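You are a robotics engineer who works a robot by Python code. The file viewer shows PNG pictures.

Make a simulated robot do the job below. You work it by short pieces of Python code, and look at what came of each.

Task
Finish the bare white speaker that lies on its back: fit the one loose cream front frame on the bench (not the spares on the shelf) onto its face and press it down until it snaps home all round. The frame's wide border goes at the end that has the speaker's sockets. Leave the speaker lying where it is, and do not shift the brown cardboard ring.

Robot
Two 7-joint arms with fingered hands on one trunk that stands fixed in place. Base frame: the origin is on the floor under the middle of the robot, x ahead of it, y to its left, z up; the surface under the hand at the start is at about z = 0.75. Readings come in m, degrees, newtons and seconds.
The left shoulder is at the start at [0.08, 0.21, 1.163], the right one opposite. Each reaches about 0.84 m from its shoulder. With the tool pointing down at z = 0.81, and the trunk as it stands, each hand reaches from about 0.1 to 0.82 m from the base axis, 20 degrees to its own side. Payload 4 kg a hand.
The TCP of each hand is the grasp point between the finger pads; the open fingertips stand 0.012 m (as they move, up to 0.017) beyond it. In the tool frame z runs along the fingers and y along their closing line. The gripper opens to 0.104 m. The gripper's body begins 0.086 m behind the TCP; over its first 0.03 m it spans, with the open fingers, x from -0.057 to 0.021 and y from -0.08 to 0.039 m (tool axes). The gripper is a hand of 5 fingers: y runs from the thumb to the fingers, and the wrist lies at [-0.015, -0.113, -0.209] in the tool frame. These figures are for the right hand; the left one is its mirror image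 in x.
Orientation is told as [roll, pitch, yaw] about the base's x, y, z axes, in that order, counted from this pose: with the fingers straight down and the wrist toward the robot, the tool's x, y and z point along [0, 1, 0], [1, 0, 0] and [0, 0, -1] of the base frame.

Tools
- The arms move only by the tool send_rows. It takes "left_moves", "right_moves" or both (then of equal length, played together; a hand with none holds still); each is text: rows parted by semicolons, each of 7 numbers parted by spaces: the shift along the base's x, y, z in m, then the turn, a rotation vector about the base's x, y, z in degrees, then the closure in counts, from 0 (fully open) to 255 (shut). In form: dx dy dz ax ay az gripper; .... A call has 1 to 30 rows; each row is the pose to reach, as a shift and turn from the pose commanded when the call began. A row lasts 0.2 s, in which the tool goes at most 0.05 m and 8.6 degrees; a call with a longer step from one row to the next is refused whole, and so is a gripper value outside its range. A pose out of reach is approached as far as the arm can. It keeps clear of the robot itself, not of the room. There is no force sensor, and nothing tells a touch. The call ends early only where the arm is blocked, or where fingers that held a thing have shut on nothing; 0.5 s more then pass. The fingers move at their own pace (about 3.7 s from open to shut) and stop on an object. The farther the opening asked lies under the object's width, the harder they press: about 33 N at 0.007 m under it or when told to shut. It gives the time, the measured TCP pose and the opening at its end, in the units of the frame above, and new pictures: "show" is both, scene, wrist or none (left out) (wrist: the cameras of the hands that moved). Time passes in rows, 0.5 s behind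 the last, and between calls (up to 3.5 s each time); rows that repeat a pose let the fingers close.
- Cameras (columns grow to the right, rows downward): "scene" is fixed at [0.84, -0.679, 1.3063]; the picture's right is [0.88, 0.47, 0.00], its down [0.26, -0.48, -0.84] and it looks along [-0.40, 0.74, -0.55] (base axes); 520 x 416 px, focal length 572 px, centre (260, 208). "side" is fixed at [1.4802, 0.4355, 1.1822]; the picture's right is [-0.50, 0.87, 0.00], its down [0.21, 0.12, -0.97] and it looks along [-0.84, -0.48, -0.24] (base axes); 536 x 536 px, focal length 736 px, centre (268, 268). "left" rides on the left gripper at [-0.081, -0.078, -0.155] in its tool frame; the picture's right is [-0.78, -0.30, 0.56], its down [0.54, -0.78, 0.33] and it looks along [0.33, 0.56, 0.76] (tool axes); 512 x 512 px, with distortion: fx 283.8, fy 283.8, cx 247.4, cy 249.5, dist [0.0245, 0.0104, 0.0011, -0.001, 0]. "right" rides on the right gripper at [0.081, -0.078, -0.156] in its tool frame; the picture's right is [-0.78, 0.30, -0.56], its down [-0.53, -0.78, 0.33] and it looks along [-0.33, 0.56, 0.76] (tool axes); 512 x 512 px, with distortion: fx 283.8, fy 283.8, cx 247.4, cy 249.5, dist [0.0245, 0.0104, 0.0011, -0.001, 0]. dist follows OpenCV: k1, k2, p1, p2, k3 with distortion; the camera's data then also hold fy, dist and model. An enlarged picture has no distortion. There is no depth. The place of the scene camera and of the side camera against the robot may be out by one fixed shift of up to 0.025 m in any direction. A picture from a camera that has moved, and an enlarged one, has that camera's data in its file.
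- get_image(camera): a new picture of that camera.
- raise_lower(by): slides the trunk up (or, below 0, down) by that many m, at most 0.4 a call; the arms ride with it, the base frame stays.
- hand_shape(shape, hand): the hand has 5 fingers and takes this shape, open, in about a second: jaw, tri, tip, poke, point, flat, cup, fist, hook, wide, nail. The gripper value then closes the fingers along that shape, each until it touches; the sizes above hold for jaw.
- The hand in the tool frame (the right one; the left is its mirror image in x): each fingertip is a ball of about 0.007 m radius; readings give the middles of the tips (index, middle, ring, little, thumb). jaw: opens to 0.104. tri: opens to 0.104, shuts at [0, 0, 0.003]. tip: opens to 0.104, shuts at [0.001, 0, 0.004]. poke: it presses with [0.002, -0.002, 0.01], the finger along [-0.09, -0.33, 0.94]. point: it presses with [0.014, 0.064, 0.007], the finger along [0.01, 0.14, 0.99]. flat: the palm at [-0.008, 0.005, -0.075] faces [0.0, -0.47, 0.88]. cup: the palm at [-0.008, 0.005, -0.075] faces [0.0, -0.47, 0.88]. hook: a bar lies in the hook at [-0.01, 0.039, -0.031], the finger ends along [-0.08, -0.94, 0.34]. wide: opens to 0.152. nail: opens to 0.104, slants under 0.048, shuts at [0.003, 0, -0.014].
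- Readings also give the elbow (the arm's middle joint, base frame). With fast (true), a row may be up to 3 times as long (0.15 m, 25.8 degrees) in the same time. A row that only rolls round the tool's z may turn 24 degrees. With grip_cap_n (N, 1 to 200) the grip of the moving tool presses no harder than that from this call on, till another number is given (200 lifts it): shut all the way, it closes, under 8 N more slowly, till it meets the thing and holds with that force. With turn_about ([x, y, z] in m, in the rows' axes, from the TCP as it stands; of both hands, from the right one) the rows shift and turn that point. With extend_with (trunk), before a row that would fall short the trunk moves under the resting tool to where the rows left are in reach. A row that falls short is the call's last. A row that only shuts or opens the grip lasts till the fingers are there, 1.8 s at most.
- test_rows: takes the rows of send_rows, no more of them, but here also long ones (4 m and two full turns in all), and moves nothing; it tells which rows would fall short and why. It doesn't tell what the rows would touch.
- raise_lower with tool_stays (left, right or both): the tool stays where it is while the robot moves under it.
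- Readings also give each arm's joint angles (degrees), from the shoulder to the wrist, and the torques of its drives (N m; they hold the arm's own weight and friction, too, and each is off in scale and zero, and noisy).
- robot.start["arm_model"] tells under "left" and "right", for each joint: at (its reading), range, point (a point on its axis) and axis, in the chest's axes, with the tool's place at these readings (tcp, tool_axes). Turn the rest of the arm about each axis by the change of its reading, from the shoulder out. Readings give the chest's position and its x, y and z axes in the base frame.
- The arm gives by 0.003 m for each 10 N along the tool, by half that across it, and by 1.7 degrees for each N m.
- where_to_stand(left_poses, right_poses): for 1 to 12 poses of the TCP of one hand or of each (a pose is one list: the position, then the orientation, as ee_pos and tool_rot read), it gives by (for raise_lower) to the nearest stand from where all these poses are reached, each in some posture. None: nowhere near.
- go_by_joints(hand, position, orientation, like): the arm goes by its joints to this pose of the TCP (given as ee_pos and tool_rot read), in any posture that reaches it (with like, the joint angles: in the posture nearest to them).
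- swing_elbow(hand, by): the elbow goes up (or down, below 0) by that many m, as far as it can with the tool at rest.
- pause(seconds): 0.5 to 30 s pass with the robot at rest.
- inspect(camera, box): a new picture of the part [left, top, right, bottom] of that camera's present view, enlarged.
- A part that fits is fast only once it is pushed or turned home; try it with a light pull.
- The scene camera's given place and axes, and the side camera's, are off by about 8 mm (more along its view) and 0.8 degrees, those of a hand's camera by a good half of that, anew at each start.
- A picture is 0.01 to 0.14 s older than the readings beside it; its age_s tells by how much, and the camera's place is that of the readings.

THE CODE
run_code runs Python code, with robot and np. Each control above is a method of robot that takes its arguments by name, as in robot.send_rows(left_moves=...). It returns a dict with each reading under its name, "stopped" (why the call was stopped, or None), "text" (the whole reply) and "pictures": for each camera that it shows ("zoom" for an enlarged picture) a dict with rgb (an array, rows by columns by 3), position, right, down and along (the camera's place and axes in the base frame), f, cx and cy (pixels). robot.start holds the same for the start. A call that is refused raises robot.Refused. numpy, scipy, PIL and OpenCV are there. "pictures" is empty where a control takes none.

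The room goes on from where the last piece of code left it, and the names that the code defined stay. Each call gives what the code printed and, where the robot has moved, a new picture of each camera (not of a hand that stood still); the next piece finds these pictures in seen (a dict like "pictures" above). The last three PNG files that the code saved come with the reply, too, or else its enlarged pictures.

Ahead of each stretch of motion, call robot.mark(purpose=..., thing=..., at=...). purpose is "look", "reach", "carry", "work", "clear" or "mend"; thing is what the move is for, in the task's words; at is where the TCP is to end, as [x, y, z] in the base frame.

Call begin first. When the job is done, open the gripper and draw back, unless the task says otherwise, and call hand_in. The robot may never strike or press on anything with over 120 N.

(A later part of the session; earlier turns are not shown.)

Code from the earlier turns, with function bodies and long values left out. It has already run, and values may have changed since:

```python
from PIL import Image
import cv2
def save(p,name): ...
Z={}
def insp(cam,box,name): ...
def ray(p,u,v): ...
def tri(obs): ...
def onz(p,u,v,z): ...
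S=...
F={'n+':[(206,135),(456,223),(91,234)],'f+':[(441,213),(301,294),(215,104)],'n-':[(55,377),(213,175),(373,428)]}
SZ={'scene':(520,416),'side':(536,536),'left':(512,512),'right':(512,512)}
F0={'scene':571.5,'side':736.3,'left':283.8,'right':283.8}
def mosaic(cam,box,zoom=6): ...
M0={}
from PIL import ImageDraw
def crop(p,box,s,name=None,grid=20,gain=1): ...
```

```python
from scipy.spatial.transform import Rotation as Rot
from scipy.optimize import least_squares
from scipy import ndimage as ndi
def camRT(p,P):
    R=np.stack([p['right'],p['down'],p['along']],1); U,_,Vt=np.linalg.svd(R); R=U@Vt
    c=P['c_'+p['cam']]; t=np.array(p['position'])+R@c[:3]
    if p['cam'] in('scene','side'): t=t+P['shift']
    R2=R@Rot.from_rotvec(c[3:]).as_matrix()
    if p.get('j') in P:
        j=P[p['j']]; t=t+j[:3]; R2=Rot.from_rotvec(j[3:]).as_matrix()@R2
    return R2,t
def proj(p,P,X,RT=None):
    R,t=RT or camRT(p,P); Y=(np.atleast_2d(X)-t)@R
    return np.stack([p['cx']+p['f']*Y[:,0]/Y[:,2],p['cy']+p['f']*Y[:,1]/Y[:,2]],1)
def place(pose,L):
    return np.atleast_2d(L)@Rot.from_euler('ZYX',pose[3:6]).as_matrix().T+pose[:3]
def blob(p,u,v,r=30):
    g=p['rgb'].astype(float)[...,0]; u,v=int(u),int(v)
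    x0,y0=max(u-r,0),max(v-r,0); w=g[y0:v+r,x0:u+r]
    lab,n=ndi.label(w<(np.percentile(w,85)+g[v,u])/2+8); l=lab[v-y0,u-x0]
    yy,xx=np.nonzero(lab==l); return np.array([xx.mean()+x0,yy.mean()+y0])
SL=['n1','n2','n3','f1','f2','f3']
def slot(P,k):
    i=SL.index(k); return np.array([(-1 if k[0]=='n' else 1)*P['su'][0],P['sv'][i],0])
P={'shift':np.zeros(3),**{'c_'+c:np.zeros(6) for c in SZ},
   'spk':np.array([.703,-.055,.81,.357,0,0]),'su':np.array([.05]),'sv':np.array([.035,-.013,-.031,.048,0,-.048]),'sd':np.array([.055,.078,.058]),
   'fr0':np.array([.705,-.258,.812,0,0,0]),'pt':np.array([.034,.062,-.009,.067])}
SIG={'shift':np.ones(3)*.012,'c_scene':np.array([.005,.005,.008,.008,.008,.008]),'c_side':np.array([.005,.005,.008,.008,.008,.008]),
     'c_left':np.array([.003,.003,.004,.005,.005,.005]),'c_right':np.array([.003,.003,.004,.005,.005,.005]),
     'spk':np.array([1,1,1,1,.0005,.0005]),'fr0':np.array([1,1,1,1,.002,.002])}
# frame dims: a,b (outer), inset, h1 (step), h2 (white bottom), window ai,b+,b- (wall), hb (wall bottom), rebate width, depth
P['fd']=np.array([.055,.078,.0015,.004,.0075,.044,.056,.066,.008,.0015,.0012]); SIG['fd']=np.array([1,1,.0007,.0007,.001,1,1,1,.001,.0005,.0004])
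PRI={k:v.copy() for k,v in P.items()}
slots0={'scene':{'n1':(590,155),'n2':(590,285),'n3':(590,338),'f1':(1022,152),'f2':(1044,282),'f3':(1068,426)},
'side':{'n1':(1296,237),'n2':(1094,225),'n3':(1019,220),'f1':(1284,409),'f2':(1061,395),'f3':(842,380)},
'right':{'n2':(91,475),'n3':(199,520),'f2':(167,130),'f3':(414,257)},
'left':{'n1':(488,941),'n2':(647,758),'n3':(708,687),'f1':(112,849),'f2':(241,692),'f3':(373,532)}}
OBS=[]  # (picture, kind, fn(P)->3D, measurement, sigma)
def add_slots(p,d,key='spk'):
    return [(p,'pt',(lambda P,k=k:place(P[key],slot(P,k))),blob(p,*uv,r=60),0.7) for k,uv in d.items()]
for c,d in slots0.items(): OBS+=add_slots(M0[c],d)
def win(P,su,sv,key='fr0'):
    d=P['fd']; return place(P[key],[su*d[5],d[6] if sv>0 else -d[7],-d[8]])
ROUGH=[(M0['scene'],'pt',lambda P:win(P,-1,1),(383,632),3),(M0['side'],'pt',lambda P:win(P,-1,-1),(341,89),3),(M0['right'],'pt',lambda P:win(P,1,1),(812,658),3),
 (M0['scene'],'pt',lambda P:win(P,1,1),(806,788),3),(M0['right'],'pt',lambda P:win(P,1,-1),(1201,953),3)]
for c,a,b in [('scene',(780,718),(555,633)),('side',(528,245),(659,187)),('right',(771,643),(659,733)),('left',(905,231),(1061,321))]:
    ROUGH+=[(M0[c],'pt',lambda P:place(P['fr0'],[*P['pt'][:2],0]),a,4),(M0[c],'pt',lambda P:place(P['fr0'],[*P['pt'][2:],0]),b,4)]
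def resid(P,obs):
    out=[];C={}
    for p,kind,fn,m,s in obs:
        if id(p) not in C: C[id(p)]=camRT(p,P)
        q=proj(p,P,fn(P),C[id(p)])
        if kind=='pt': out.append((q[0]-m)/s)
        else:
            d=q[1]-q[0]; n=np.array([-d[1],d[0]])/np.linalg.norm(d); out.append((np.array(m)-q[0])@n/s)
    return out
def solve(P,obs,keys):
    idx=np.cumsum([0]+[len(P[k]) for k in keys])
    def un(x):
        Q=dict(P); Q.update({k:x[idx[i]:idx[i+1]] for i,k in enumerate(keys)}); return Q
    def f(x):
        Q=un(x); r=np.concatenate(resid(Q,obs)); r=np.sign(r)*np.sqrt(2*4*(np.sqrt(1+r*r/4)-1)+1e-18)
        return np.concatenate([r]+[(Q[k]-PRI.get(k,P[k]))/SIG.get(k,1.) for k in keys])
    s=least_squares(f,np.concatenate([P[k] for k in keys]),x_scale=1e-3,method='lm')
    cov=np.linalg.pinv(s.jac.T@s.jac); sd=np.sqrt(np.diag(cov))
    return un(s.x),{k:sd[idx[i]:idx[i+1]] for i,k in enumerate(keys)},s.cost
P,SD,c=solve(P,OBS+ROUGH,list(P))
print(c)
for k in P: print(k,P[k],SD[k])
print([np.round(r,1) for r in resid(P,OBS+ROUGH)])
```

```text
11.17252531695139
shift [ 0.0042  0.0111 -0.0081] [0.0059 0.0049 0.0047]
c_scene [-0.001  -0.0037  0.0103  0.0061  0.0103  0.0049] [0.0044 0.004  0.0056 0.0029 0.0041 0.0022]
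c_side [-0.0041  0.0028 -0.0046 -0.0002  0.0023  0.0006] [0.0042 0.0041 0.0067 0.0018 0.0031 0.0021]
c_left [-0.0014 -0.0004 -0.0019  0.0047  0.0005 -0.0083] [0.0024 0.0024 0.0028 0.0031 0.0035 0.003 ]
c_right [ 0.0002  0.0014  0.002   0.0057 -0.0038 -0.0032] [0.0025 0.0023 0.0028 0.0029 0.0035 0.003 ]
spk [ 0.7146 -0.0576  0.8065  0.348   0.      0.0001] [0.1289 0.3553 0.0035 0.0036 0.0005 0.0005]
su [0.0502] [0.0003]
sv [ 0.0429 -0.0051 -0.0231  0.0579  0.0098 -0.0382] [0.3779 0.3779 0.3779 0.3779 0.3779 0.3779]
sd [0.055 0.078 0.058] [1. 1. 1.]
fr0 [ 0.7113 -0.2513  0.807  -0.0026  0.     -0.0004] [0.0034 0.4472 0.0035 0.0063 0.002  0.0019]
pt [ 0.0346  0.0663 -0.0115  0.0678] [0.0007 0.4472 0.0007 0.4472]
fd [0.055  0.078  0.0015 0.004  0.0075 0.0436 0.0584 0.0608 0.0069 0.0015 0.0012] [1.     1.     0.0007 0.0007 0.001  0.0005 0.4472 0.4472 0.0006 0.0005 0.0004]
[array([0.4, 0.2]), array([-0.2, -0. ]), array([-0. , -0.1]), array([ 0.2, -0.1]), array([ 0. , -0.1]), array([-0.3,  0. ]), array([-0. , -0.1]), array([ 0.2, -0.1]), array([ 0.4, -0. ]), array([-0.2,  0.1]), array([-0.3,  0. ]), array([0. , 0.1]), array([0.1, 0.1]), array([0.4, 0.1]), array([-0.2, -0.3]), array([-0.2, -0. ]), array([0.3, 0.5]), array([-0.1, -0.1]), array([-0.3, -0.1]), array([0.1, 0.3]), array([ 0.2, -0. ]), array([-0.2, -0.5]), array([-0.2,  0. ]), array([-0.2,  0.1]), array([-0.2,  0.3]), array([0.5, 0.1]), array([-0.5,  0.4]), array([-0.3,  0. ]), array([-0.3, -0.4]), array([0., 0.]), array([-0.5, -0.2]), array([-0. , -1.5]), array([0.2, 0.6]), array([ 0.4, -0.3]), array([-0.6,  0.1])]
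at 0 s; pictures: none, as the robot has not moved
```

```python
def edge(p,a,b,r=5,n=40,pol=0,ret=False):
    g=p.setdefault('g',ndi.gaussian_filter(p['rgb'].astype(float).mean(2),0.8))
    a,b=np.array(a,float),np.array(b,float); d=(b-a)/np.linalg.norm(b-a); nn=np.array([-d[1],d[0]])
    ts=np.linspace(0,1,n); ss=np.arange(-r,r+.01,.25); offs=[]
    for t in ts:
        c=a+(b-a)*t
        pr=np.mean([ndi.map_coordinates(g,((c+k*d)[None]+ss[:,None]*nn)[:,::-1].T,order=1) for k in(-2,-1,0,1,2)],0)
        gr=ndi.gaussian_filter1d(pr,2,order=1,mode='nearest'); gr=np.abs(gr) if pol==0 else gr*pol
        offs.append(ss[np.argmax(gr)])
    offs=np.array(offs)
    s=least_squares(lambda x:x[0]+x[1]*ts-offs,[np.median(offs),0],loss='cauchy',f_scale=.4)
    e=np.median(np.abs(s.fun)); m=np.array([a+s.x[0]*nn,b+(s.x[0]+s.x[1])*nn])
    return (m,e) if ret else m
def rect(side,a,bp,bm,w,m=0.013):
    return {'u+':[[a,-bm+m,w],[a,bp-m,w]],'u-':[[-a,-bm+m,w],[-a,bp-m,w]],'v+':[[-a+m,bp,w],[a-m,bp,w]],'v-':[[-a+m,-bm,w],[a-m,-bm,w]]}[side]
def fl(P,kind,side):
    a,b,ins,h1,h2,ai,bp,bm,hb,rw,rd=P['fd']
    return rect(side,*{'T':(a-ins,b-ins,b-ins,0),'S':(a,b,b,-h1),'B':(a,b,b,-h2),'I':(ai+rw,bp+rw,bm+rw,0),'J':(ai,bp,bm,-rd),'K':(ai,bp,bm,-hb),'R':(a-ins,b-ins,b-ins,-h1)}[kind])
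def sl(P,kind,side):
    a,b,h=P['sd']; return rect(side,a,b,b,0 if kind=='T' else -h)
def L(p,key,kind,side,a,b,r=5,s=0.7,pol=0):
    m,e=edge(p,a,b,r,pol=pol,ret=True)
    if e>0.4: print('noisy',p['cam'],key,kind,side,round(e,2))
    f=sl if key.startswith('spk') else fl
    fn=lambda P:place(P[key],f(P,kind,side)); fn.name=(p['cam'],key,kind,side)
    return (p,'ln',fn,m,s)
a=M0['side'];E0=[L(a,'spk','T','u+',(770,383),(1340,421),4),L(a,'spk','T','v+',(1415,400),(1462,270)),L(a,'spk','T','u-',(910,209),(1420,240),4),L(a,'spk','T','v-',(742,354),(836,228)),
 L(a,'spk','B','u+',(780,612),(1360,655),s=3),
 L(a,'fr0','B','u+',(90,205),(470,296),4),L(a,'fr0','B','v+',(550,287),(760,182),4),L(a,'fr0','T','u-',(380,60),(740,134)),L(a,'fr0','T','v-',(80,157),(305,64)),
 L(a,'fr0','I','u+',(140,180),(450,251)),L(a,'fr0','I','v+',(495,250),(670,165)),L(a,'fr0','K','u-',(350,91),(660,157),3),L(a,'fr0','K','v-',(140,173),(330,94),3),
 L(a,'fr0','S','u+',(90,194),(470,284),2,pol=-1),L(a,'fr0','T','u+',(90,180),(470,270),3,pol=-1,s=1.5)]
a=M0['scene'];E0+=[L(a,'spk','T','v+',(630,57),(980,85)),L(a,'spk','T','u+',(1034,125),(1092,465)),L(a,'spk','T','v-',(630,469),(1040,507)),L(a,'spk','T','u-',(575,90),(573,420),3),
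 L(a,'spk','B','v-',(760,667),(1010,690),s=3),
 L(a,'fr0','T','v+',(420,556),(830,700)),L(a,'fr0','T','u-',(345,585),(75,1012)),L(a,'fr0','S','u+',(866,784),(720,1112),3,pol=1),L(a,'fr0','K','v+',(395,636),(795,784)),L(a,'fr0','K','u-',(372,645),(125,1050)),
 L(a,'fr0','K','u+',(800,797),(665,1112),4,s=1.5),L(a,'fr0','J','v+',(400,612),(800,759),3,pol=-1),L(a,'fr0','J','v-',(125,1064),(245,1115),s=1.5)]
a=M0['right'];E0+=[L(a,'spk','T','u+',(40,54),(490,283)),L(a,'spk','T','u-',(20,462),(360,604)),L(a,'spk','T','v-',(527,350),(435,585)),
 L(a,'spk','B','u-',(20,622),(350,759),s=3),
 L(a,'fr0','T','u+',(805,601),(1220,929)),L(a,'fr0','T','v+',(545,791),(742,602),s=1.5),L(a,'fr0','S','u-',(550,856),(1045,1197),4,pol=-1),L(a,'fr0','J','u-',(625,857),(1060,1158),s=1.5),
 L(a,'fr0','K','u+',(822,666),(1190,945),4),L(a,'fr0','K','v+',(625,843),(803,664),4,s=2)]
a=M0['left'];E0+=[L(a,'spk','T','u+',(62,897),(412,470)),L(a,'spk','T','v-',(485,451),(810,517)),L(a,'spk','T','u-',(832,568),(395,1068)),L(a,'spk','T','v+',(72,948),(320,1076)),
 L(a,'spk','B','v+',(140,1054),(385,1191),s=3),L(a,'spk','B','u-',(455,1180),(842,738),s=3),
 L(a,'fr0','T','u+',(850,207),(1075,35)),L(a,'fr0','B','v+',(840,286),(1125,450),4),L(a,'fr0','K','u+',(940,198),(1150,36),4),L(a,'fr0','I','v+',(940,211),(1215,353),s=1.5)]
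def report(P,obs):
    for o,r in zip(obs,resid(P,obs)): print(getattr(o[2],'name',o[0]['cam']),np.round(r*o[4],1))
P,SD,c=solve(P,OBS+E0,[k for k in P if k!='pt'])
print(c)
for k in SD: print(k,P[k],SD[k])
report(P,E0)
```

```text
noisy right spk B u- 0.75
42.40434638831429
shift [ 0.0031  0.0116 -0.0081] [0.0054 0.0048 0.0044]
c_scene [-0.0012 -0.0038  0.0105  0.0054  0.0115  0.0056] [0.0044 0.0037 0.0054 0.0016 0.0026 0.0018]
c_side [-0.0041  0.0029 -0.0048 -0.0005  0.0017  0.0019] [0.0042 0.0038 0.0066 0.0011 0.0027 0.0012]
c_left [-0.0014  0.0005 -0.0012  0.0061  0.0011 -0.0092] [0.0023 0.0023 0.0027 0.0019 0.0023 0.0022]
c_right [ 0.0011  0.0011  0.0021  0.0045 -0.0064 -0.0037] [0.0024 0.0022 0.0027 0.0023 0.0022 0.0023]
spk [ 0.7111 -0.0481  0.8062  0.347   0.      0.    ] [0.003  0.0023 0.0034 0.0028 0.0005 0.0005]
su [0.0502] [0.0003]
sv [ 0.033 -0.015 -0.033  0.048 -0.    -0.048] [0.0002 0.0001 0.0002 0.0003 0.0001 0.0003]
sd [0.0538 0.0738 0.0527] [0.0003 0.0005 0.0005]
fr0 [ 0.7106 -0.2483  0.8062 -0.0028  0.      0.0005] [0.0031 0.0024 0.0034 0.0028 0.001  0.001 ]
fd [0.0538 0.0741 0.0014 0.0027 0.0055 0.0439 0.0559 0.0651 0.0065 0.0013 0.0002] [0.0004 0.0005 0.0002 0.0002 0.0002 0.0003 0.0004 0.0005 0.0002 0.0002 0.0002]
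('side', 'spk', 'T', 'u+') [0.3 0.5]
('side', 'spk', 'T', 'v+') [-0.2 -0.1]
('side', 'spk', 'T', 'u-') [0.3 0.8]
('side', 'spk', 'T', 'v-') [-0.1  0.1]
('side', 'spk', 'B', 'u+') [0.8 1.3]
('side', 'fr0', 'B', 'u+') [-0.1  0.1]
('side', 'fr0', 'B', 'v+') [0.3 0.3]
('side', 'fr0', 'T', 'u-') [-0.1  0.1]
('side', 'fr0', 'T', 'v-') [ 0. -0.]
('side', 'fr0', 'I', 'u+') [0.6 0.7]
('side', 'fr0', 'I', 'v+') [-0.2 -0.2]
('side', 'fr0', 'K', 'u-') [-0.5 -0.2]
('side', 'fr0', 'K', 'v-') [-0.3 -0.3]
('side', 'fr0', 'S', 'u+') [-0.2  0.1]
('side', 'fr0', 'T', 'u+') [-1. -1.]
('scene', 'spk', 'T', 'v+') [0.2 0.5]
('scene', 'spk', 'T', 'u+') [-0.3  0.1]
('scene', 'spk', 'T', 'v-') [0.3 0.3]
('scene', 'spk', 'T', 'u-') [-0.3  0.3]
('scene', 'spk', 'B', 'v-') [-0.2  0. ]
('scene', 'fr0', 'T', 'v+') [0.6 0.5]
('scene', 'fr0', 'T', 'u-') [-0.8 -0.1]
('scene', 'fr0', 'S', 'u+') [ 1.2 -0.7]
('scene', 'fr0', 'K', 'v+') [0.4 0.3]
('scene', 'fr0', 'K', 'u-') [0.4 1.1]
('scene', 'fr0', 'K', 'u+') [-2.2 -2. ]
('scene', 'fr0', 'J', 'v+') [-0.9 -1.1]
('scene', 'fr0', 'J', 'v-') [0.5 0.4]
('right', 'spk', 'T', 'u+') [-0.4 -0.4]
('right', 'spk', 'T', 'u-') [-0.3 -0.4]
('right', 'spk', 'T', 'v-') [0.3 0.3]
('right', 'spk', 'B', 'u-') [ 5.2 -1.6]
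('right', 'fr0', 'T', 'u+') [ 0.1 -0.2]
('right', 'fr0', 'T', 'v+') [-1.9 -1.8]
('right', 'fr0', 'S', 'u-') [0.2 0.2]
('right', 'fr0', 'J', 'u-') [-3.4 -2.7]
('right', 'fr0', 'K', 'u+') [0.4 0.6]
('right', 'fr0', 'K', 'v+') [1.2 0.8]
('left', 'spk', 'T', 'u+') [-0.1 -0.2]
('left', 'spk', 'T', 'v-') [-0.6 -0.7]
('left', 'spk', 'T', 'u-') [-0.4 -0.1]
('left', 'spk', 'T', 'v+') [-0.1 -0.1]
('left', 'spk', 'B', 'v+') [0.1 0.1]
('left', 'spk', 'B', 'u-') [0.3 0.2]
('left', 'fr0', 'T', 'u+') [-0.5 -0.3]
('left', 'fr0', 'B', 'v+') [-0.2 -0. ]
('left', 'fr0', 'K', 'u+') [0.3 0.4]
('left', 'fr0', 'I', 'v+') [1.2 1.8]
at 0 s; pictures: none, as the robot has not moved
```

```python
R0=np.array([[0,1,0],[1,0,0],[0,0,-1.]]).T
def toolR(rpy): return Rot.from_euler('xyz',rpy,degrees=True).as_matrix()@R0
def tips(st,h): return np.array(st[h+'_fingertips'])@toolR(st[h+'_tool_rot']).T+st[h+'_ee_pos']
def overlay(p,P,pts=(),lines=(),name='o.png',rad=0.007,s=1):
    im=Image.fromarray(p['rgb']).copy(); d=ImageDraw.Draw(im); R,t=camRT(p,P)
    for X in pts:
        u,v=proj(p,P,X)[0]; r=p['f']*rad/((X-t)@R[:,2]); d.ellipse([u-r,v-r,u+r,v+r],outline='red')
    for l in lines: d.line([tuple(x) for x in proj(p,P,l)],fill='red')
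    if s!=1: im=im.resize((int(im.width*s),int(im.height*s)),Image.LANCZOS)
    if name: im.save(name)
    return im
def hcat(ims,name):
    o=Image.new('RGB',(sum(i.width for i in ims),max(i.height for i in ims)));x=0
    for i in ims:o.paste(i,(x,0));x+=i.width
    o.save(name)
st=robot.start; T=np.vstack([tips(st,'right'),tips(st,'left')])
H0=[mosaic('scene',[5,185,150,280]),mosaic('scene',[245,35,355,100]),mosaic('side',[90,130,185,205]),mosaic('side',[385,175,470,250])]
hcat([overlay(h,P,T,name=None) for h in H0[:2]],'a.png');hcat([overlay(h,P,T,name=None) for h in H0[2:]],'b.png')
print(robot.where_to_stand(right_poses=[[.71,-.245,.803,0,0,0],[.71,-.045,.81,0,0,20],[.71,-.15,.86,0,0,10],[.77,-.08,.81,0,0,20]])['text'])
print(robot.test_rows(right_moves='0.22 0.12 -0.16 0 0 0 0; 0.22 0.12 -0.20 0 0 0 0; 0.22 0.2 -0.15 0 0 10 0;0.22 0.32 -0.195 0 0 20 0')['text'])
```

```text
by: None
every row is in reach
right fingertips at the last pose, as now bent (base frame): [[0.762, -0.017, 0.807], [0.769, -0.032, 0.806], [0.775, -0.048, 0.81], [0.778, -0.063, 0.829], [0.654, -0.062, 0.808]]
at 0 s; pictures: scene, side, a.png, b.png
```

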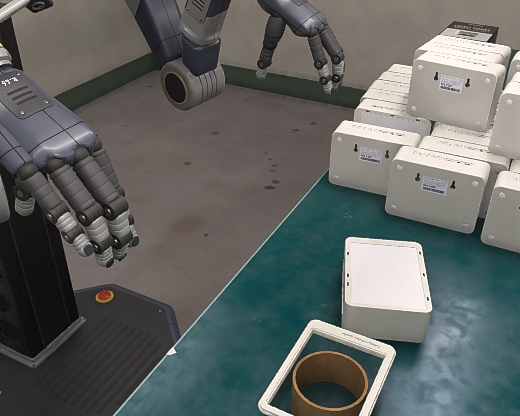

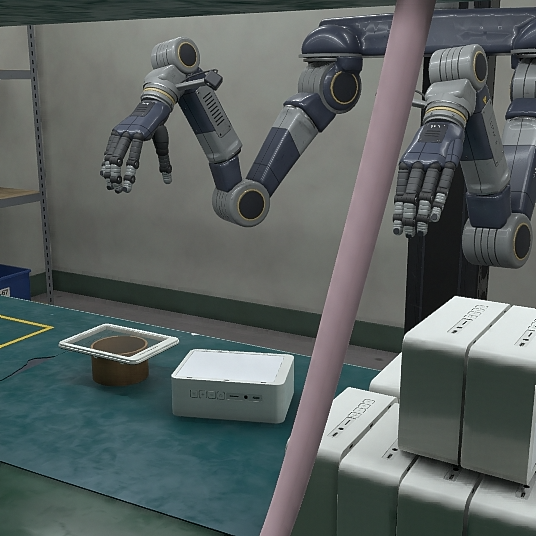

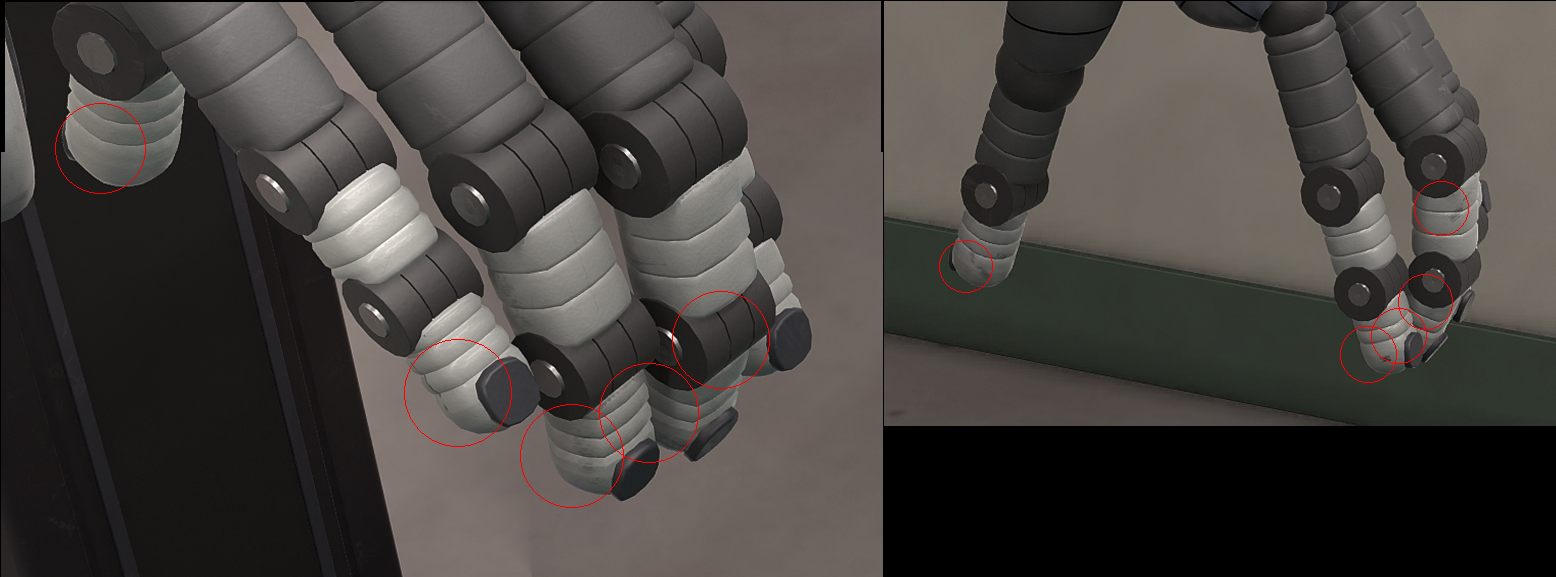

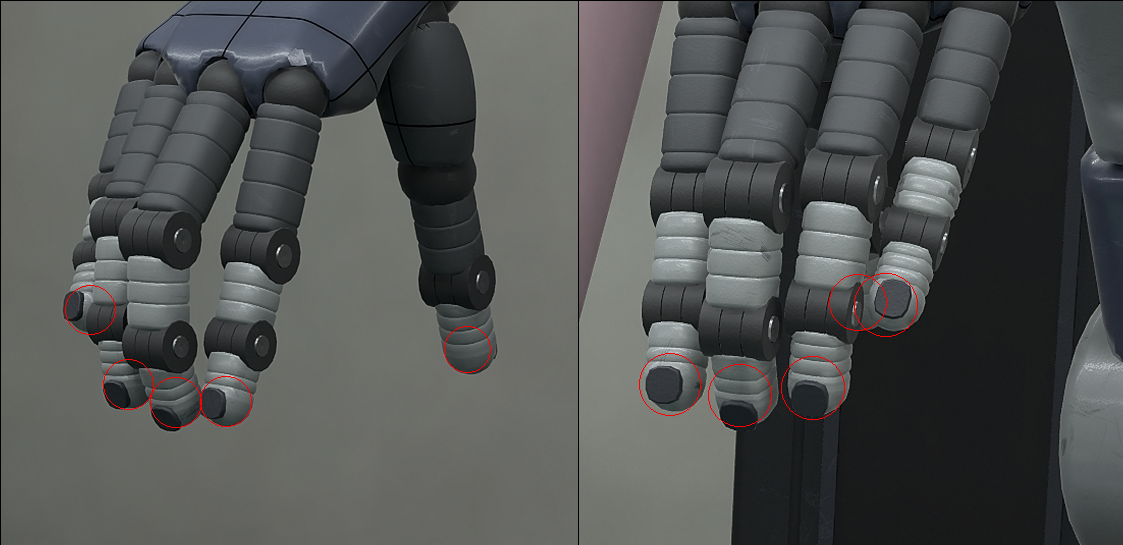

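```python
TO=[]
def tipobs(p,T,d,s): return [(p,'pt',(lambda P,X=T[i].copy():X),uv,s) for i,uv in d.items()]
TO+=tipobs(H0[0],T,{4:(125,135),3:(482,378),2:(600,443),1:(682,402),0:(755,328)},7)
TO+=tipobs(H0[1],T,{9:(101,259),5:(506,346)},4)
TO+=tipobs(H0[2],T,{4:(469,348),0:(227,401),1:(175,404),2:(129,385)},3)
TO+=tipobs(H0[3],T,{5:(95,381),6:(167,397),7:(241,385),8:(313,300)},4)
P,SD,c=solve(P,OBS+E0+TO,[k for k in P if k!='pt'])
print(c)
for k in SD: print(k,P[k],SD[k])
report(P,TO)
for q in ([.711,-.243,.80,0,0,0],[.71,-.043,.81,0,0,20],[.695,-.005,.80,0,0,20],[.725,-.085,.80,0,0,20],[.77,-.08,.80,0,-20,20],[.745,.015,.80,0,-20,20]):
    print(q,robot.where_to_stand(right_poses=[q])['text'])
    d=np.array(q[:3])-st['right_ee_pos']; rv=Rot.from_euler('xyz',q[3:],degrees=True).as_rotvec(degrees=True)
    print('  ',robot.test_rows(right_moves=' '.join('%.4f'%x for x in [*d,*rv])+' 0')['text'][:200])
```

```text
48.02728838605552
shift [-0.0002  0.0104 -0.0095] [0.0041 0.004  0.0037]
c_scene [-0.0017 -0.0029  0.0097  0.0058  0.0111  0.0046] [0.004  0.0035 0.0042 0.0012 0.0016 0.0012]
c_side [-0.0033  0.0025 -0.0047 -0.0005 -0.      0.0023] [0.0039 0.0037 0.0042 0.001  0.0017 0.0009]
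c_left [ 0.0017  0.0022 -0.0031  0.0054  0.0026 -0.0099] [0.0009 0.0007 0.0007 0.0015 0.002  0.0014]
c_right [ 0.0023  0.0051  0.0018  0.0041 -0.0072 -0.0054] [0.0011 0.0008 0.0009 0.0019 0.0019 0.0015]
spk [ 0.7076 -0.0506  0.805   0.3481  0.0001 -0.0002] [0.0006 0.0004 0.0004 0.0016 0.0005 0.0005]
su [0.0502] [0.0001]
sv [ 0.033  -0.015  -0.033   0.0481 -0.     -0.048 ] [0.0001 0.0001 0.0001 0.0001 0.0001 0.0001]
sd [0.0538 0.0739 0.0527] [0.0001 0.0001 0.0003]
fr0 [ 0.7073 -0.2509  0.8051 -0.0015  0.     -0.    ] [0.0005 0.0005 0.0004 0.0016 0.001  0.0009]
fd [0.0538 0.0742 0.0014 0.0028 0.0055 0.0439 0.0559 0.065  0.0065 0.0014 0.0002] [0.0002 0.0003 0.0002 0.0002 0.0002 0.0001 0.0002 0.0003 0.0001 0.0002 0.0002]
scene [1.3 1.4]
scene [6.7 1.5]
scene [1.5 0.2]
scene [-4.1 -1.4]
scene [-6.3 -0.5]
scene [-0.9  1.5]
scene [-2.7  2.4]
side [-0.3  0.1]
side [-0.9 -0.7]
side [ 0.8 -2.8]
side [-0.6 -1.3]
side [1.8 2. ]
side [-0.  -2.9]
side [-0.6  1.6]
side [0.7 2.6]
[0.711, -0.243, 0.8, 0, 0, 0] by: -0.1
   every row is in reach
right fingertips at the last pose, as now bent (base frame): [[0.768, -0.236, 0.797], [0.769, -0.253, 0.796], [0.769, -0.27, 0.8], [0.767, -0.285, 0.819], [0.651, -0.242, 0.798]]
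[0.71, -0.043, 0.81, 0, 0, 20] by: -0.1
   every row is in reach
right fingertips at the last pose, as now bent (base frame): [[0.762, -0.016, 0.807], [0.768, -0.032, 0.806], [0.774, -0.048, 0.81], [0.777, -0.063, 0.829], [0.654, -0.062, 0.808
[0.695, -0.005, 0.8, 0, 0, 20] by: -0.1
   every row is in reach
right fingertips at the last pose, as now bent (base frame): [[0.747, 0.022, 0.797], [0.753, 0.006, 0.796], [0.759, -0.01, 0.8], [0.762, -0.025, 0.819], [0.639, -0.024, 0.798]]
[0.725, -0.085, 0.8, 0, 0, 20] by: -0.1
   every row is in reach
right fingertips at the last pose, as now bent (base frame): [[0.777, -0.058, 0.797], [0.783, -0.074, 0.796], [0.789, -0.09, 0.8], [0.792, -0.105, 0.819], [0.669, -0.104, 0.798]]
[0.77, -0.08, 0.8, 0, -20, 20] by: -0.2
   every row is in reach
right fingertips at the last pose, as now bent (base frame): [[0.819, -0.054, 0.817], [0.826, -0.07, 0.816], [0.831, -0.086, 0.82], [0.828, -0.103, 0.837], [0.718, -0.098, 0.778]
[0.745, 0.015, 0.8, 0, -20, 20] by: -0.2
   every row is in reach
right fingertips at the last pose, as now bent (base frame): [[0.794, 0.041, 0.817], [0.801, 0.025, 0.816], [0.806, 0.009, 0.82], [0.803, -0.008, 0.837], [0.693, -0.003, 0.778]]
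at 0 s; pictures: scene, side
```

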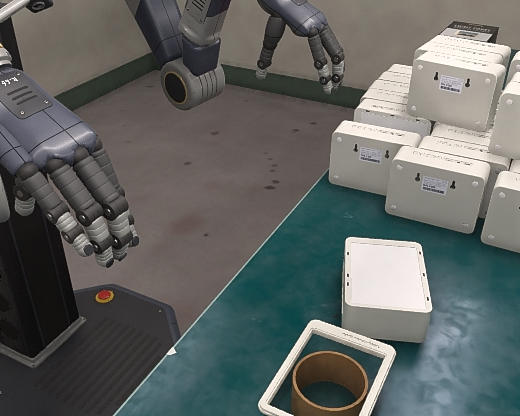

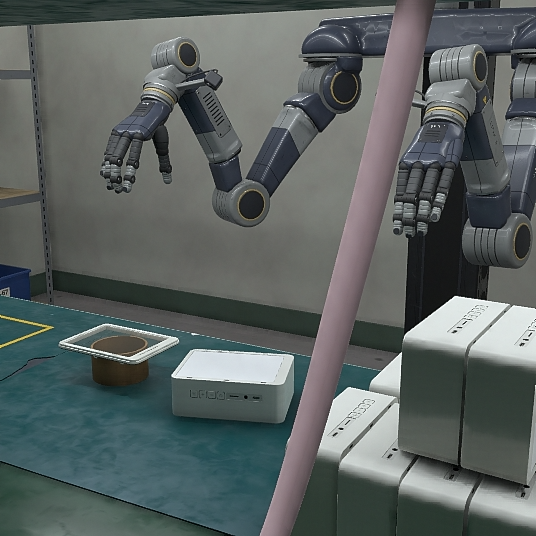

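```python
from scipy.interpolate import PchipInterpolator
CMD={h:[np.array(st[h+'_ee_pos']),Rot.identity()] for h in('left','right')}
def fmt(h,poses):
    p0,r0=CMD[h]
    return '; '.join(' '.join('%.5f'%x for x in [*(p-p0),*(r*r0.inv()).as_rotvec(degrees=True)])+' %d'%round(g) for p,r,g in poses)
def show(r,h='right'):
    print('t',r['time_s'],'stopped',r['stopped'],'cmd',CMD[h][0],CMD[h][1].as_euler('xyz',degrees=True))
    for k in('ee_pos','tool_rot','finger_gap','fingertips','joint angles','joint torques'): print(' ',k,r[h+'_'+k])
    print('  chest',r['chest position'])
LOG=[]
def send(h,poses,**kw):
    r=robot.send_rows(**{h+'_moves':fmt(h,poses)},**kw); CMD[h]=[np.array(poses[-1][0]),poses[-1][1]]; LOG.append((h,CMD[h],r)); show(r,h); return r
def E(rpy): return Rot.from_euler('xyz',rpy,degrees=True)
def bez(h,ctrl,rpy,g,n,g0=None):
    p0,r0=CMD[h]; C=[p0]+[np.array(c,float) for c in ctrl]; r1=rpy if isinstance(rpy,Rot) else E(rpy); rv=(r1*r0.inv()).as_rotvec(); out=[]
    for i in range(1,n+1):
        t=i/n; s=t*t*(3-2*t); Q=list(C)
        while len(Q)>1: Q=[a*(1-s)+b*s for a,b in zip(Q,Q[1:])]
        out.append((Q[0],Rot.from_rotvec(rv*s)*r0,g if g0 is None else g0+(g-g0)*s))
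    return out
robot.mark(purpose='reach',thing='loose cream front frame',at=[.7073,-.245,.803])
r=robot.hand_shape(shape='wide',hand='right'); show(r)
r=send('right',bez('right',[[.70,-.25,.94],[.7073,-.245,.828]],[0,0,0],48,11))
print(tips(r,'right'))
```

```text
t 0.9 stopped None cmd [ 0.4906 -0.3635  1.0052] [0. 0. 0.]
  ee_pos [0.4903, -0.3639, 1.0054]
  tool_rot [0.1, 0.0, -0.1]
  finger_gap 0.1507
  fingertips [[0.0055, 0.0822, -0.0143], [-0.0105, 0.0821, -0.0121], [-0.0273, 0.0825, -0.0157], [-0.045, 0.0742, -0.0338], [-0.0013, -0.0831, -0.0141]]
  joint angles [30.4, 47.4, -1.0, 102.9, 20.0, -115.5, -15.2]
  joint torques [1.03, 14.79, -0.18, 3.05, 0.33, 0.9, -0.14]
  chest [0.003, -0.001, 1.163]
t 4.3 stopped None cmd [ 0.7073 -0.245   0.828 ] [0. 0. 0.]
  ee_pos [0.707, -0.2445, 0.8264]
  tool_rot [0.1, 0.0, -0.1]
  finger_gap 0.1236
  fingertips [[0.0062, 0.0679, -0.0026], [-0.0106, 0.068, -0.002], [-0.0277, 0.0702, -0.006], [-0.0425, 0.0671, -0.0258], [-0.0003, -0.0689, -0.003]]
  joint angles [9.3, 51.8, -8.8, 49.5, 8.7, -63.9, -2.7]
  joint torques [1.1, 20.85, -0.08, 5.26, 0.05, 0.94, -0.03]
  chest [0.0035, -0.0006, 1.163]
[[ 0.7749 -0.2384  0.829 ]
 [ 0.775  -0.2552  0.8284]
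 [ 0.7772 -0.2723  0.8324]
 [ 0.774  -0.2872  0.8521]
 [ 0.6381 -0.2447  0.8294]]
at 4 s; pictures: scene, right, side
```

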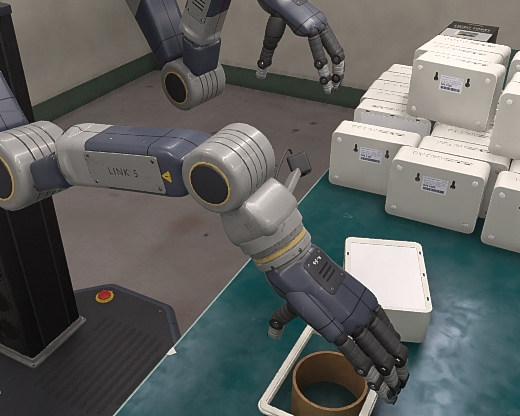

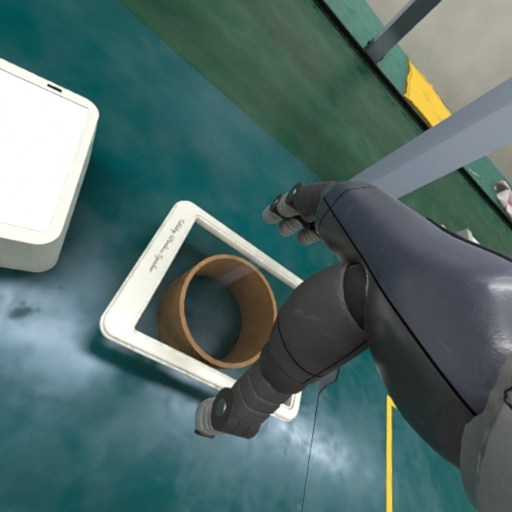

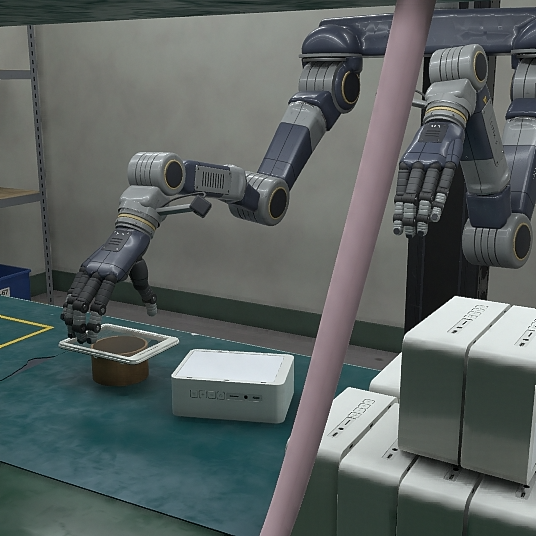

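```python
SIDES=['u+','u-','v+','v-']
def flines(P,key,kinds='TSK'): return [place(P[key],fl(P,k,s)) for k in kinds for s in SIDES]
def slines(P,key='spk'): return [place(P[key],sl(P,'T',s)) for s in SIDES]
r1=r; T1=tips(r,'right')
M1={'scene':mosaic('scene',[250,300,420,416]),'side':mosaic('side',[50,280,190,380]),'right':mosaic('right',[0,60,340,450],3)}
for k,p in M1.items(): overlay(p,P,T1,flines(P,'fr0','T')+slines(P),name=k+'.png')
print(M1['right']['position'])
```

```text
[ 0.6296 -0.1632  0.981 ]
at 4 s; pictures: scene.png, side.png, right.png
```

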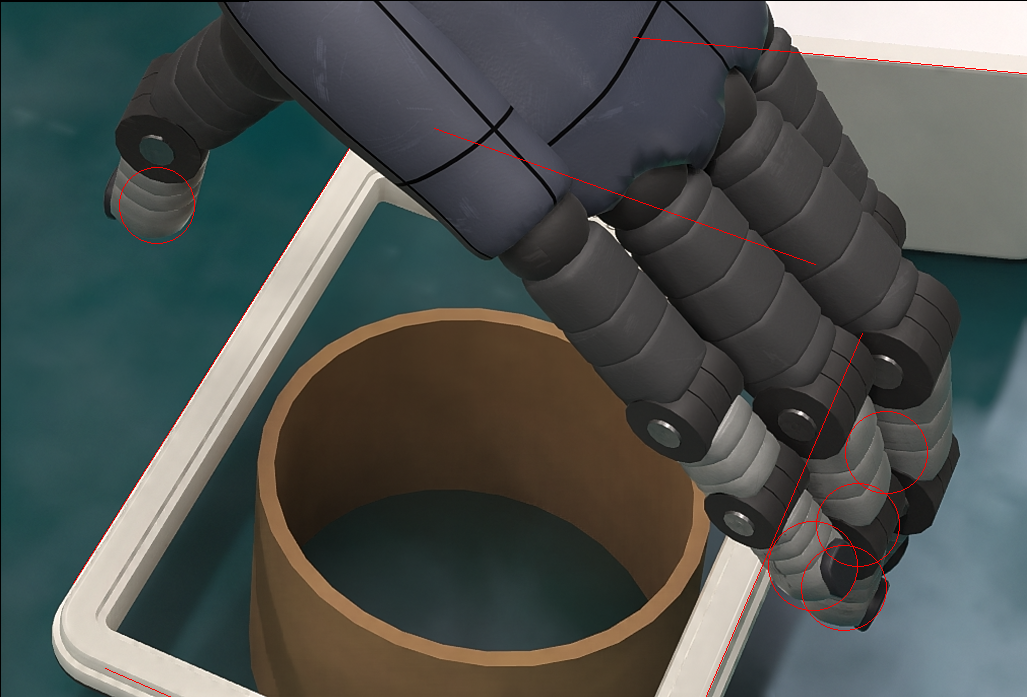

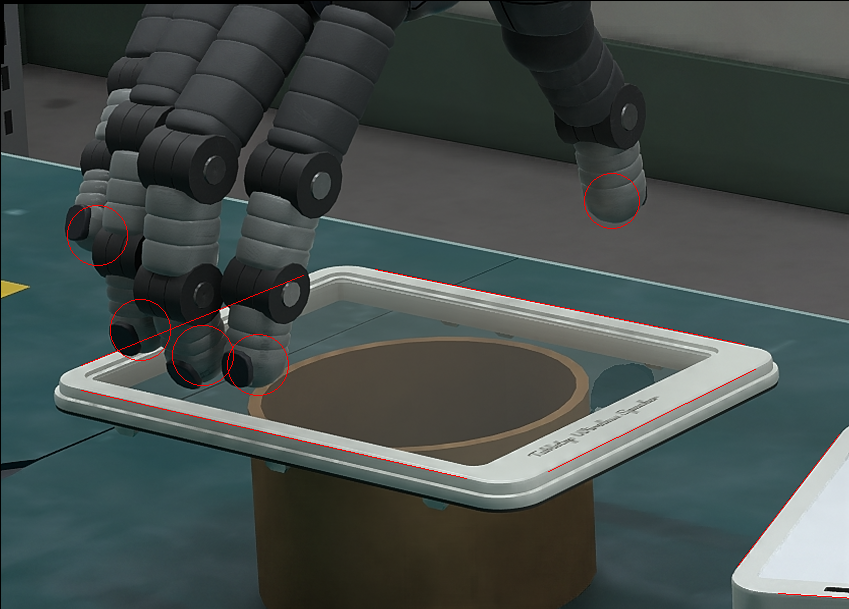

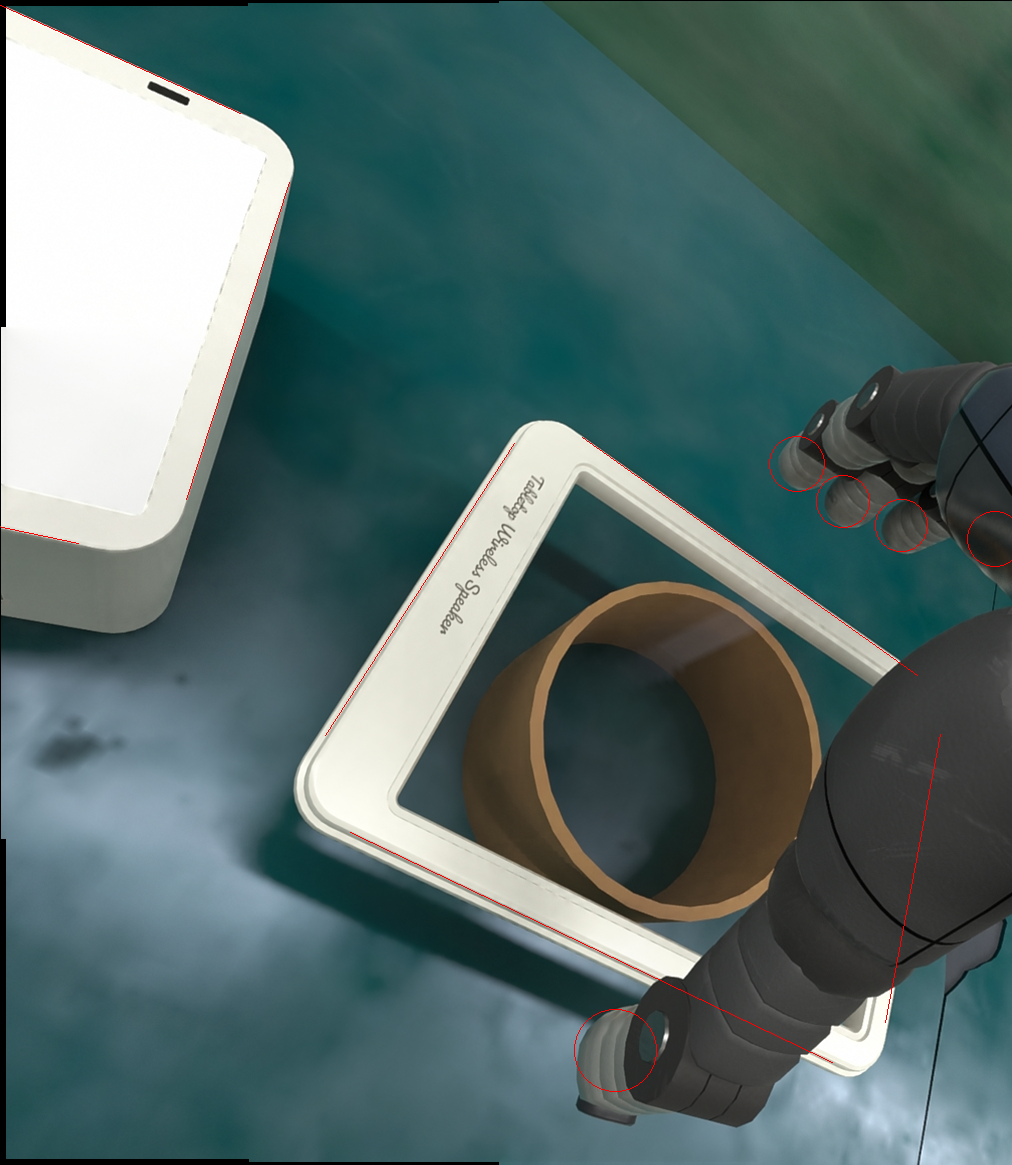

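```python
ps=bez('right',[[.7075,-.245,.8025]],[0,0,0],48,4)
ps+=[(ps[-1][0],ps[-1][1],255)]
r=send('right',ps,grip_cap_n=14); r2=r; T2=tips(r,'right'); print(T2)
M2={'scene':mosaic('scene',[250,300,420,416]),'side':mosaic('side',[50,290,190,390]),'right':mosaic('right',[0,60,340,450],3)}
for k,p in M2.items(): overlay(p,P,T2,flines(P,'fr0','T')+slines(P),name=k+'.png')
```

```text
t 6.9 stopped None cmd [ 0.7075 -0.245   0.8025] [0. 0. 0.]
  ee_pos [0.7066, -0.2434, 0.8026]
  tool_rot [0.1, 0.1, -0.1]
  finger_gap 0.099
  fingertips [[0.0065, 0.0593, 0.0027], [-0.0112, 0.0581, 0.0042], [-0.0281, 0.0582, -0.0002], [-0.0429, 0.0529, -0.0165], [-0.0001, -0.0615, 0.0013]]
  joint angles [9.1, 50.6, -8.8, 46.9, 8.7, -60.2, -3.0]
  joint torques [0.96, 18.74, -0.37, 4.64, 0.01, 0.62, -0.06]
  chest [0.0033, -0.0005, 1.163]
[[ 0.7659 -0.237   0.7998]
 [ 0.7647 -0.2547  0.7983]
 [ 0.7648 -0.2716  0.8026]
 [ 0.7595 -0.2864  0.8189]
 [ 0.6451 -0.2434  0.8014]]
at 7 s; pictures: scene, right, side, scene.png, side.png, right.png
```

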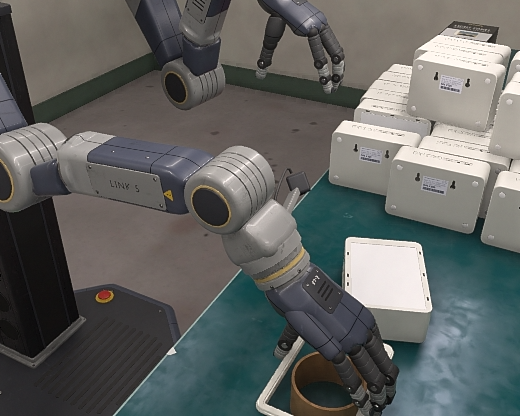

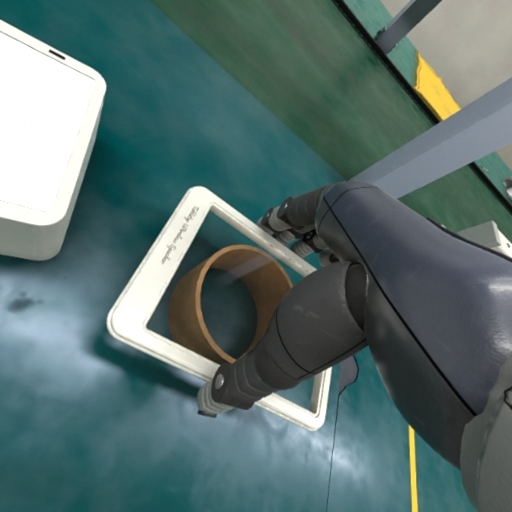

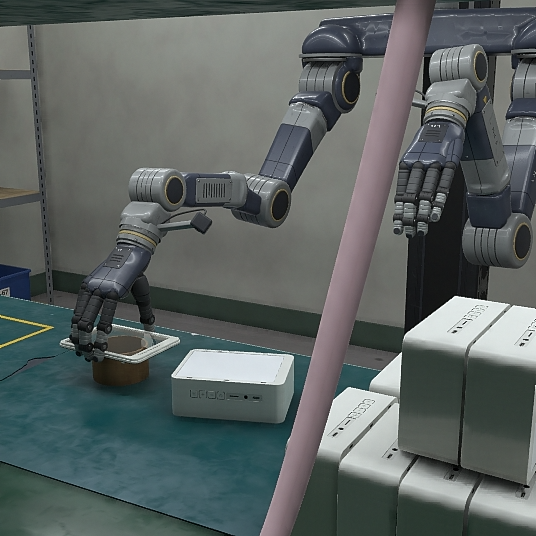

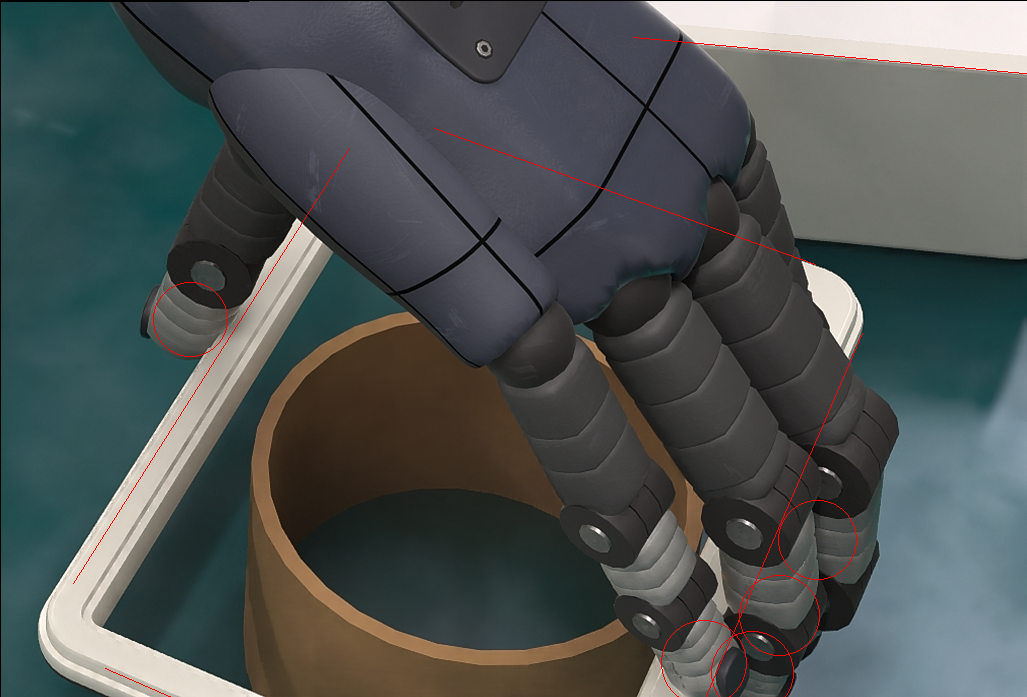

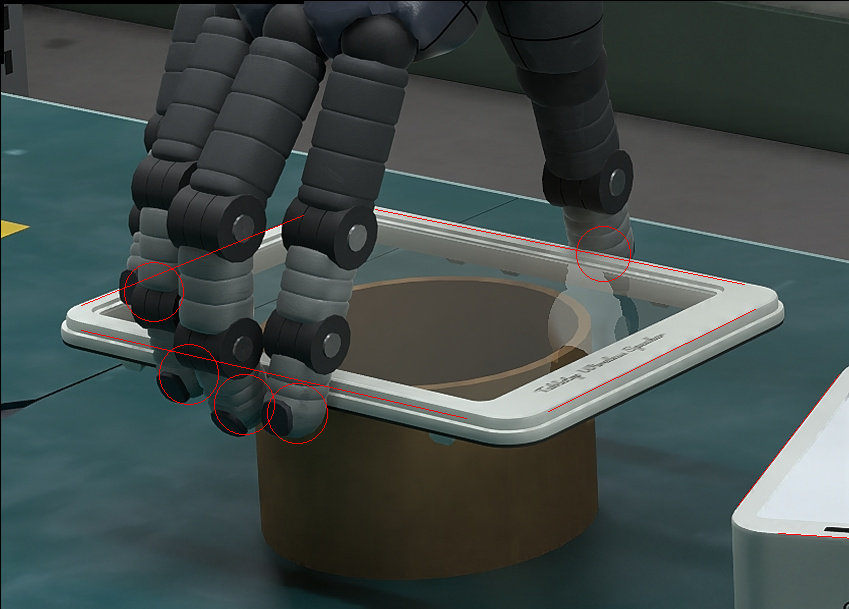

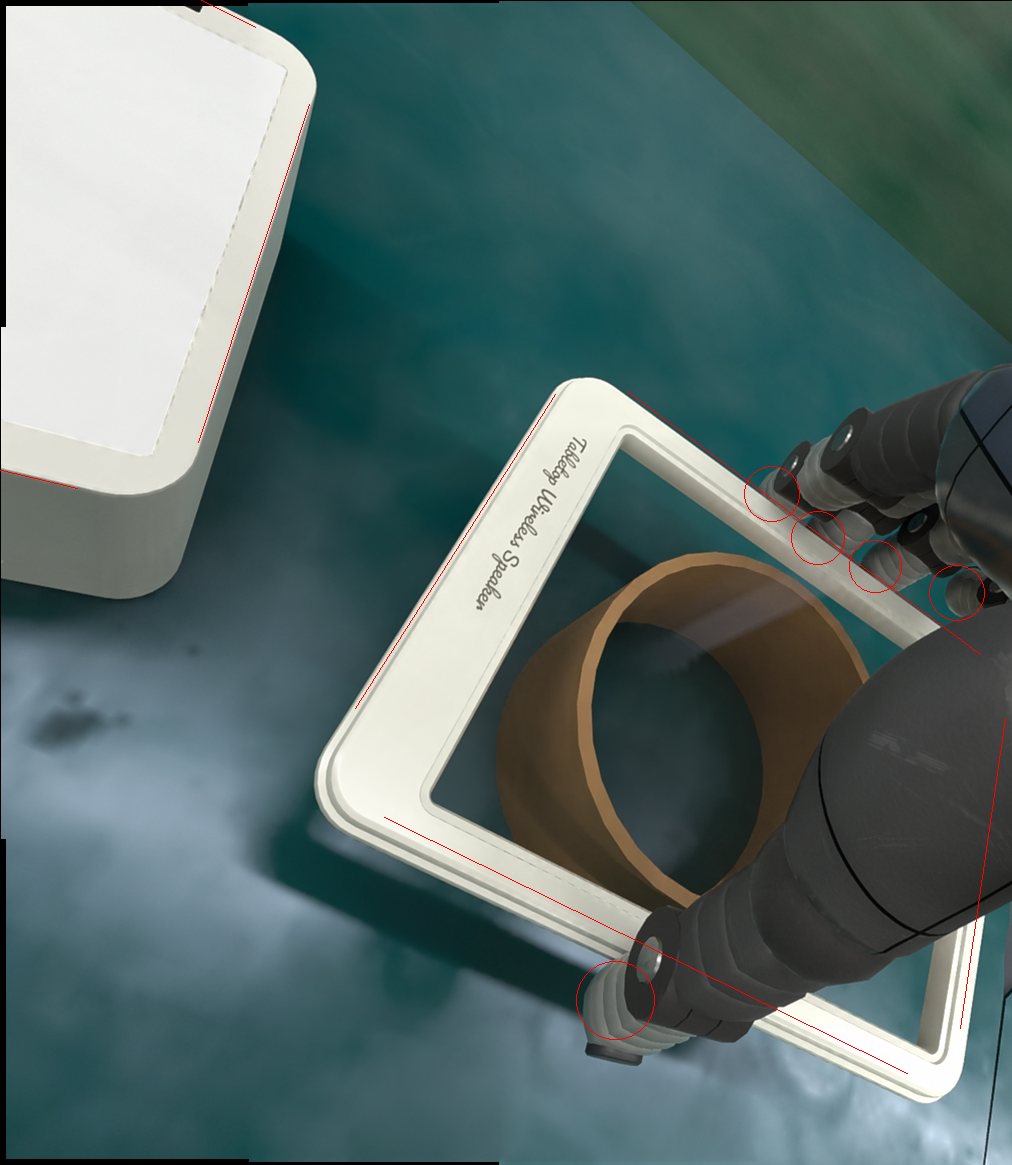

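```python
def auto(P,p,key,spec,r,s=0.7):
    out=[]
    for sp in spec:
        kind,side,t0,t1=sp[:4]
        f=sl if key.startswith('spk') else fl
        X=place(P[key],f(P,kind,side)); q=proj(p,P,[X[0]+(X[1]-X[0])*t0,X[0]+(X[1]-X[0])*t1])
        out.append(L(p,key,kind,side,q[0],q[1],r if len(sp)<5 else min(r,sp[4]),s))
    return out
P['fr2']=P['fr0']+np.array([-.0025,0,0,0,0,0]); M2['right']['j']='j2'; P['j2']=np.zeros(6); SJ=np.array([.001]*3+[.003]*3); SIG['j2']=SJ; PRI['j2']=np.zeros(6)
for rr in(9,3):
    ob=auto(P,M2['side'],'fr2',[('B','u+',.7,1),('B','v+',0,1),('T','u-',0,.4),('T','u-',.8,1),('T','v-',.85,1),('I','v+',0,.5),('I','u+',.85,1)],rr)
    ob+=auto(P,M2['scene'],'fr2',[('T','u-',0,.35),('K','u-',0,.6)],rr)
    ob+=auto(P,M2['right'],'fr2',[('T','u+',.7,1),('K','u+',.1,1),('J','u-',.7,1),('J','v+',0,1),('S','v+',0,1),('S','u-',.65,1)],rr,1.2)
    ob+=auto(P,M2['right'],'spk',[('T','v-',0,1),('T','u-',0,.1)],rr)
    P,SD,c=solve(P,ob,['fr2','j2']); print(c,P['fr2'][:3],np.degrees(P['fr2'][3:]),SD['fr2'],P['j2'])
report(P,ob)
```

```text
9.64489863661977 [ 0.7048 -0.2511  0.8052] [ 0.0271 -0.3566 -0.2004] [0.0001 0.0001 0.0001 0.0013 0.0011 0.0011] [ 0.0005  0.0002 -0.0013  0.0009  0.0025  0.0002]
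8.451431024918515 [ 0.7048 -0.2511  0.8052] [ 0.0151 -0.3521 -0.2055] [0.0001 0.0001 0.0001 0.0013 0.0011 0.0011] [ 0.0005  0.0002 -0.0013  0.001   0.0023  0.0002]
('side', 'fr2', 'B', 'u+') [-0. -0.]
('side', 'fr2', 'B', 'v+') [0.3 0.7]
('side', 'fr2', 'T', 'u-') [-0.2 -0.2]
('side', 'fr2', 'T', 'u-') [ 0. -0.]
('side', 'fr2', 'T', 'v-') [-0. -0.]
('side', 'fr2', 'I', 'v+') [-0.2 -0.1]
('side', 'fr2', 'I', 'u+') [0.5 0.6]
('scene', 'fr2', 'T', 'u-') [-0.4 -0.5]
('scene', 'fr2', 'K', 'u-') [0.5 0.5]
('right', 'fr2', 'T', 'u+') [0.3 0.3]
('right', 'fr2', 'K', 'u+') [0.7 0.8]
('right', 'fr2', 'J', 'u-') [-2.3 -2.3]
('right', 'fr2', 'J', 'v+') [ 0.2 -1.6]
('right', 'fr2', 'S', 'v+') [ 0.3 -0.1]
('right', 'fr2', 'S', 'u-') [0.8 0.6]
('right', 'spk', 'T', 'v-') [ 0.3 -0. ]
('right', 'spk', 'T', 'u-') [ 0.2 -0.1]
at 7 s; pictures: none, as the robot has not moved
```

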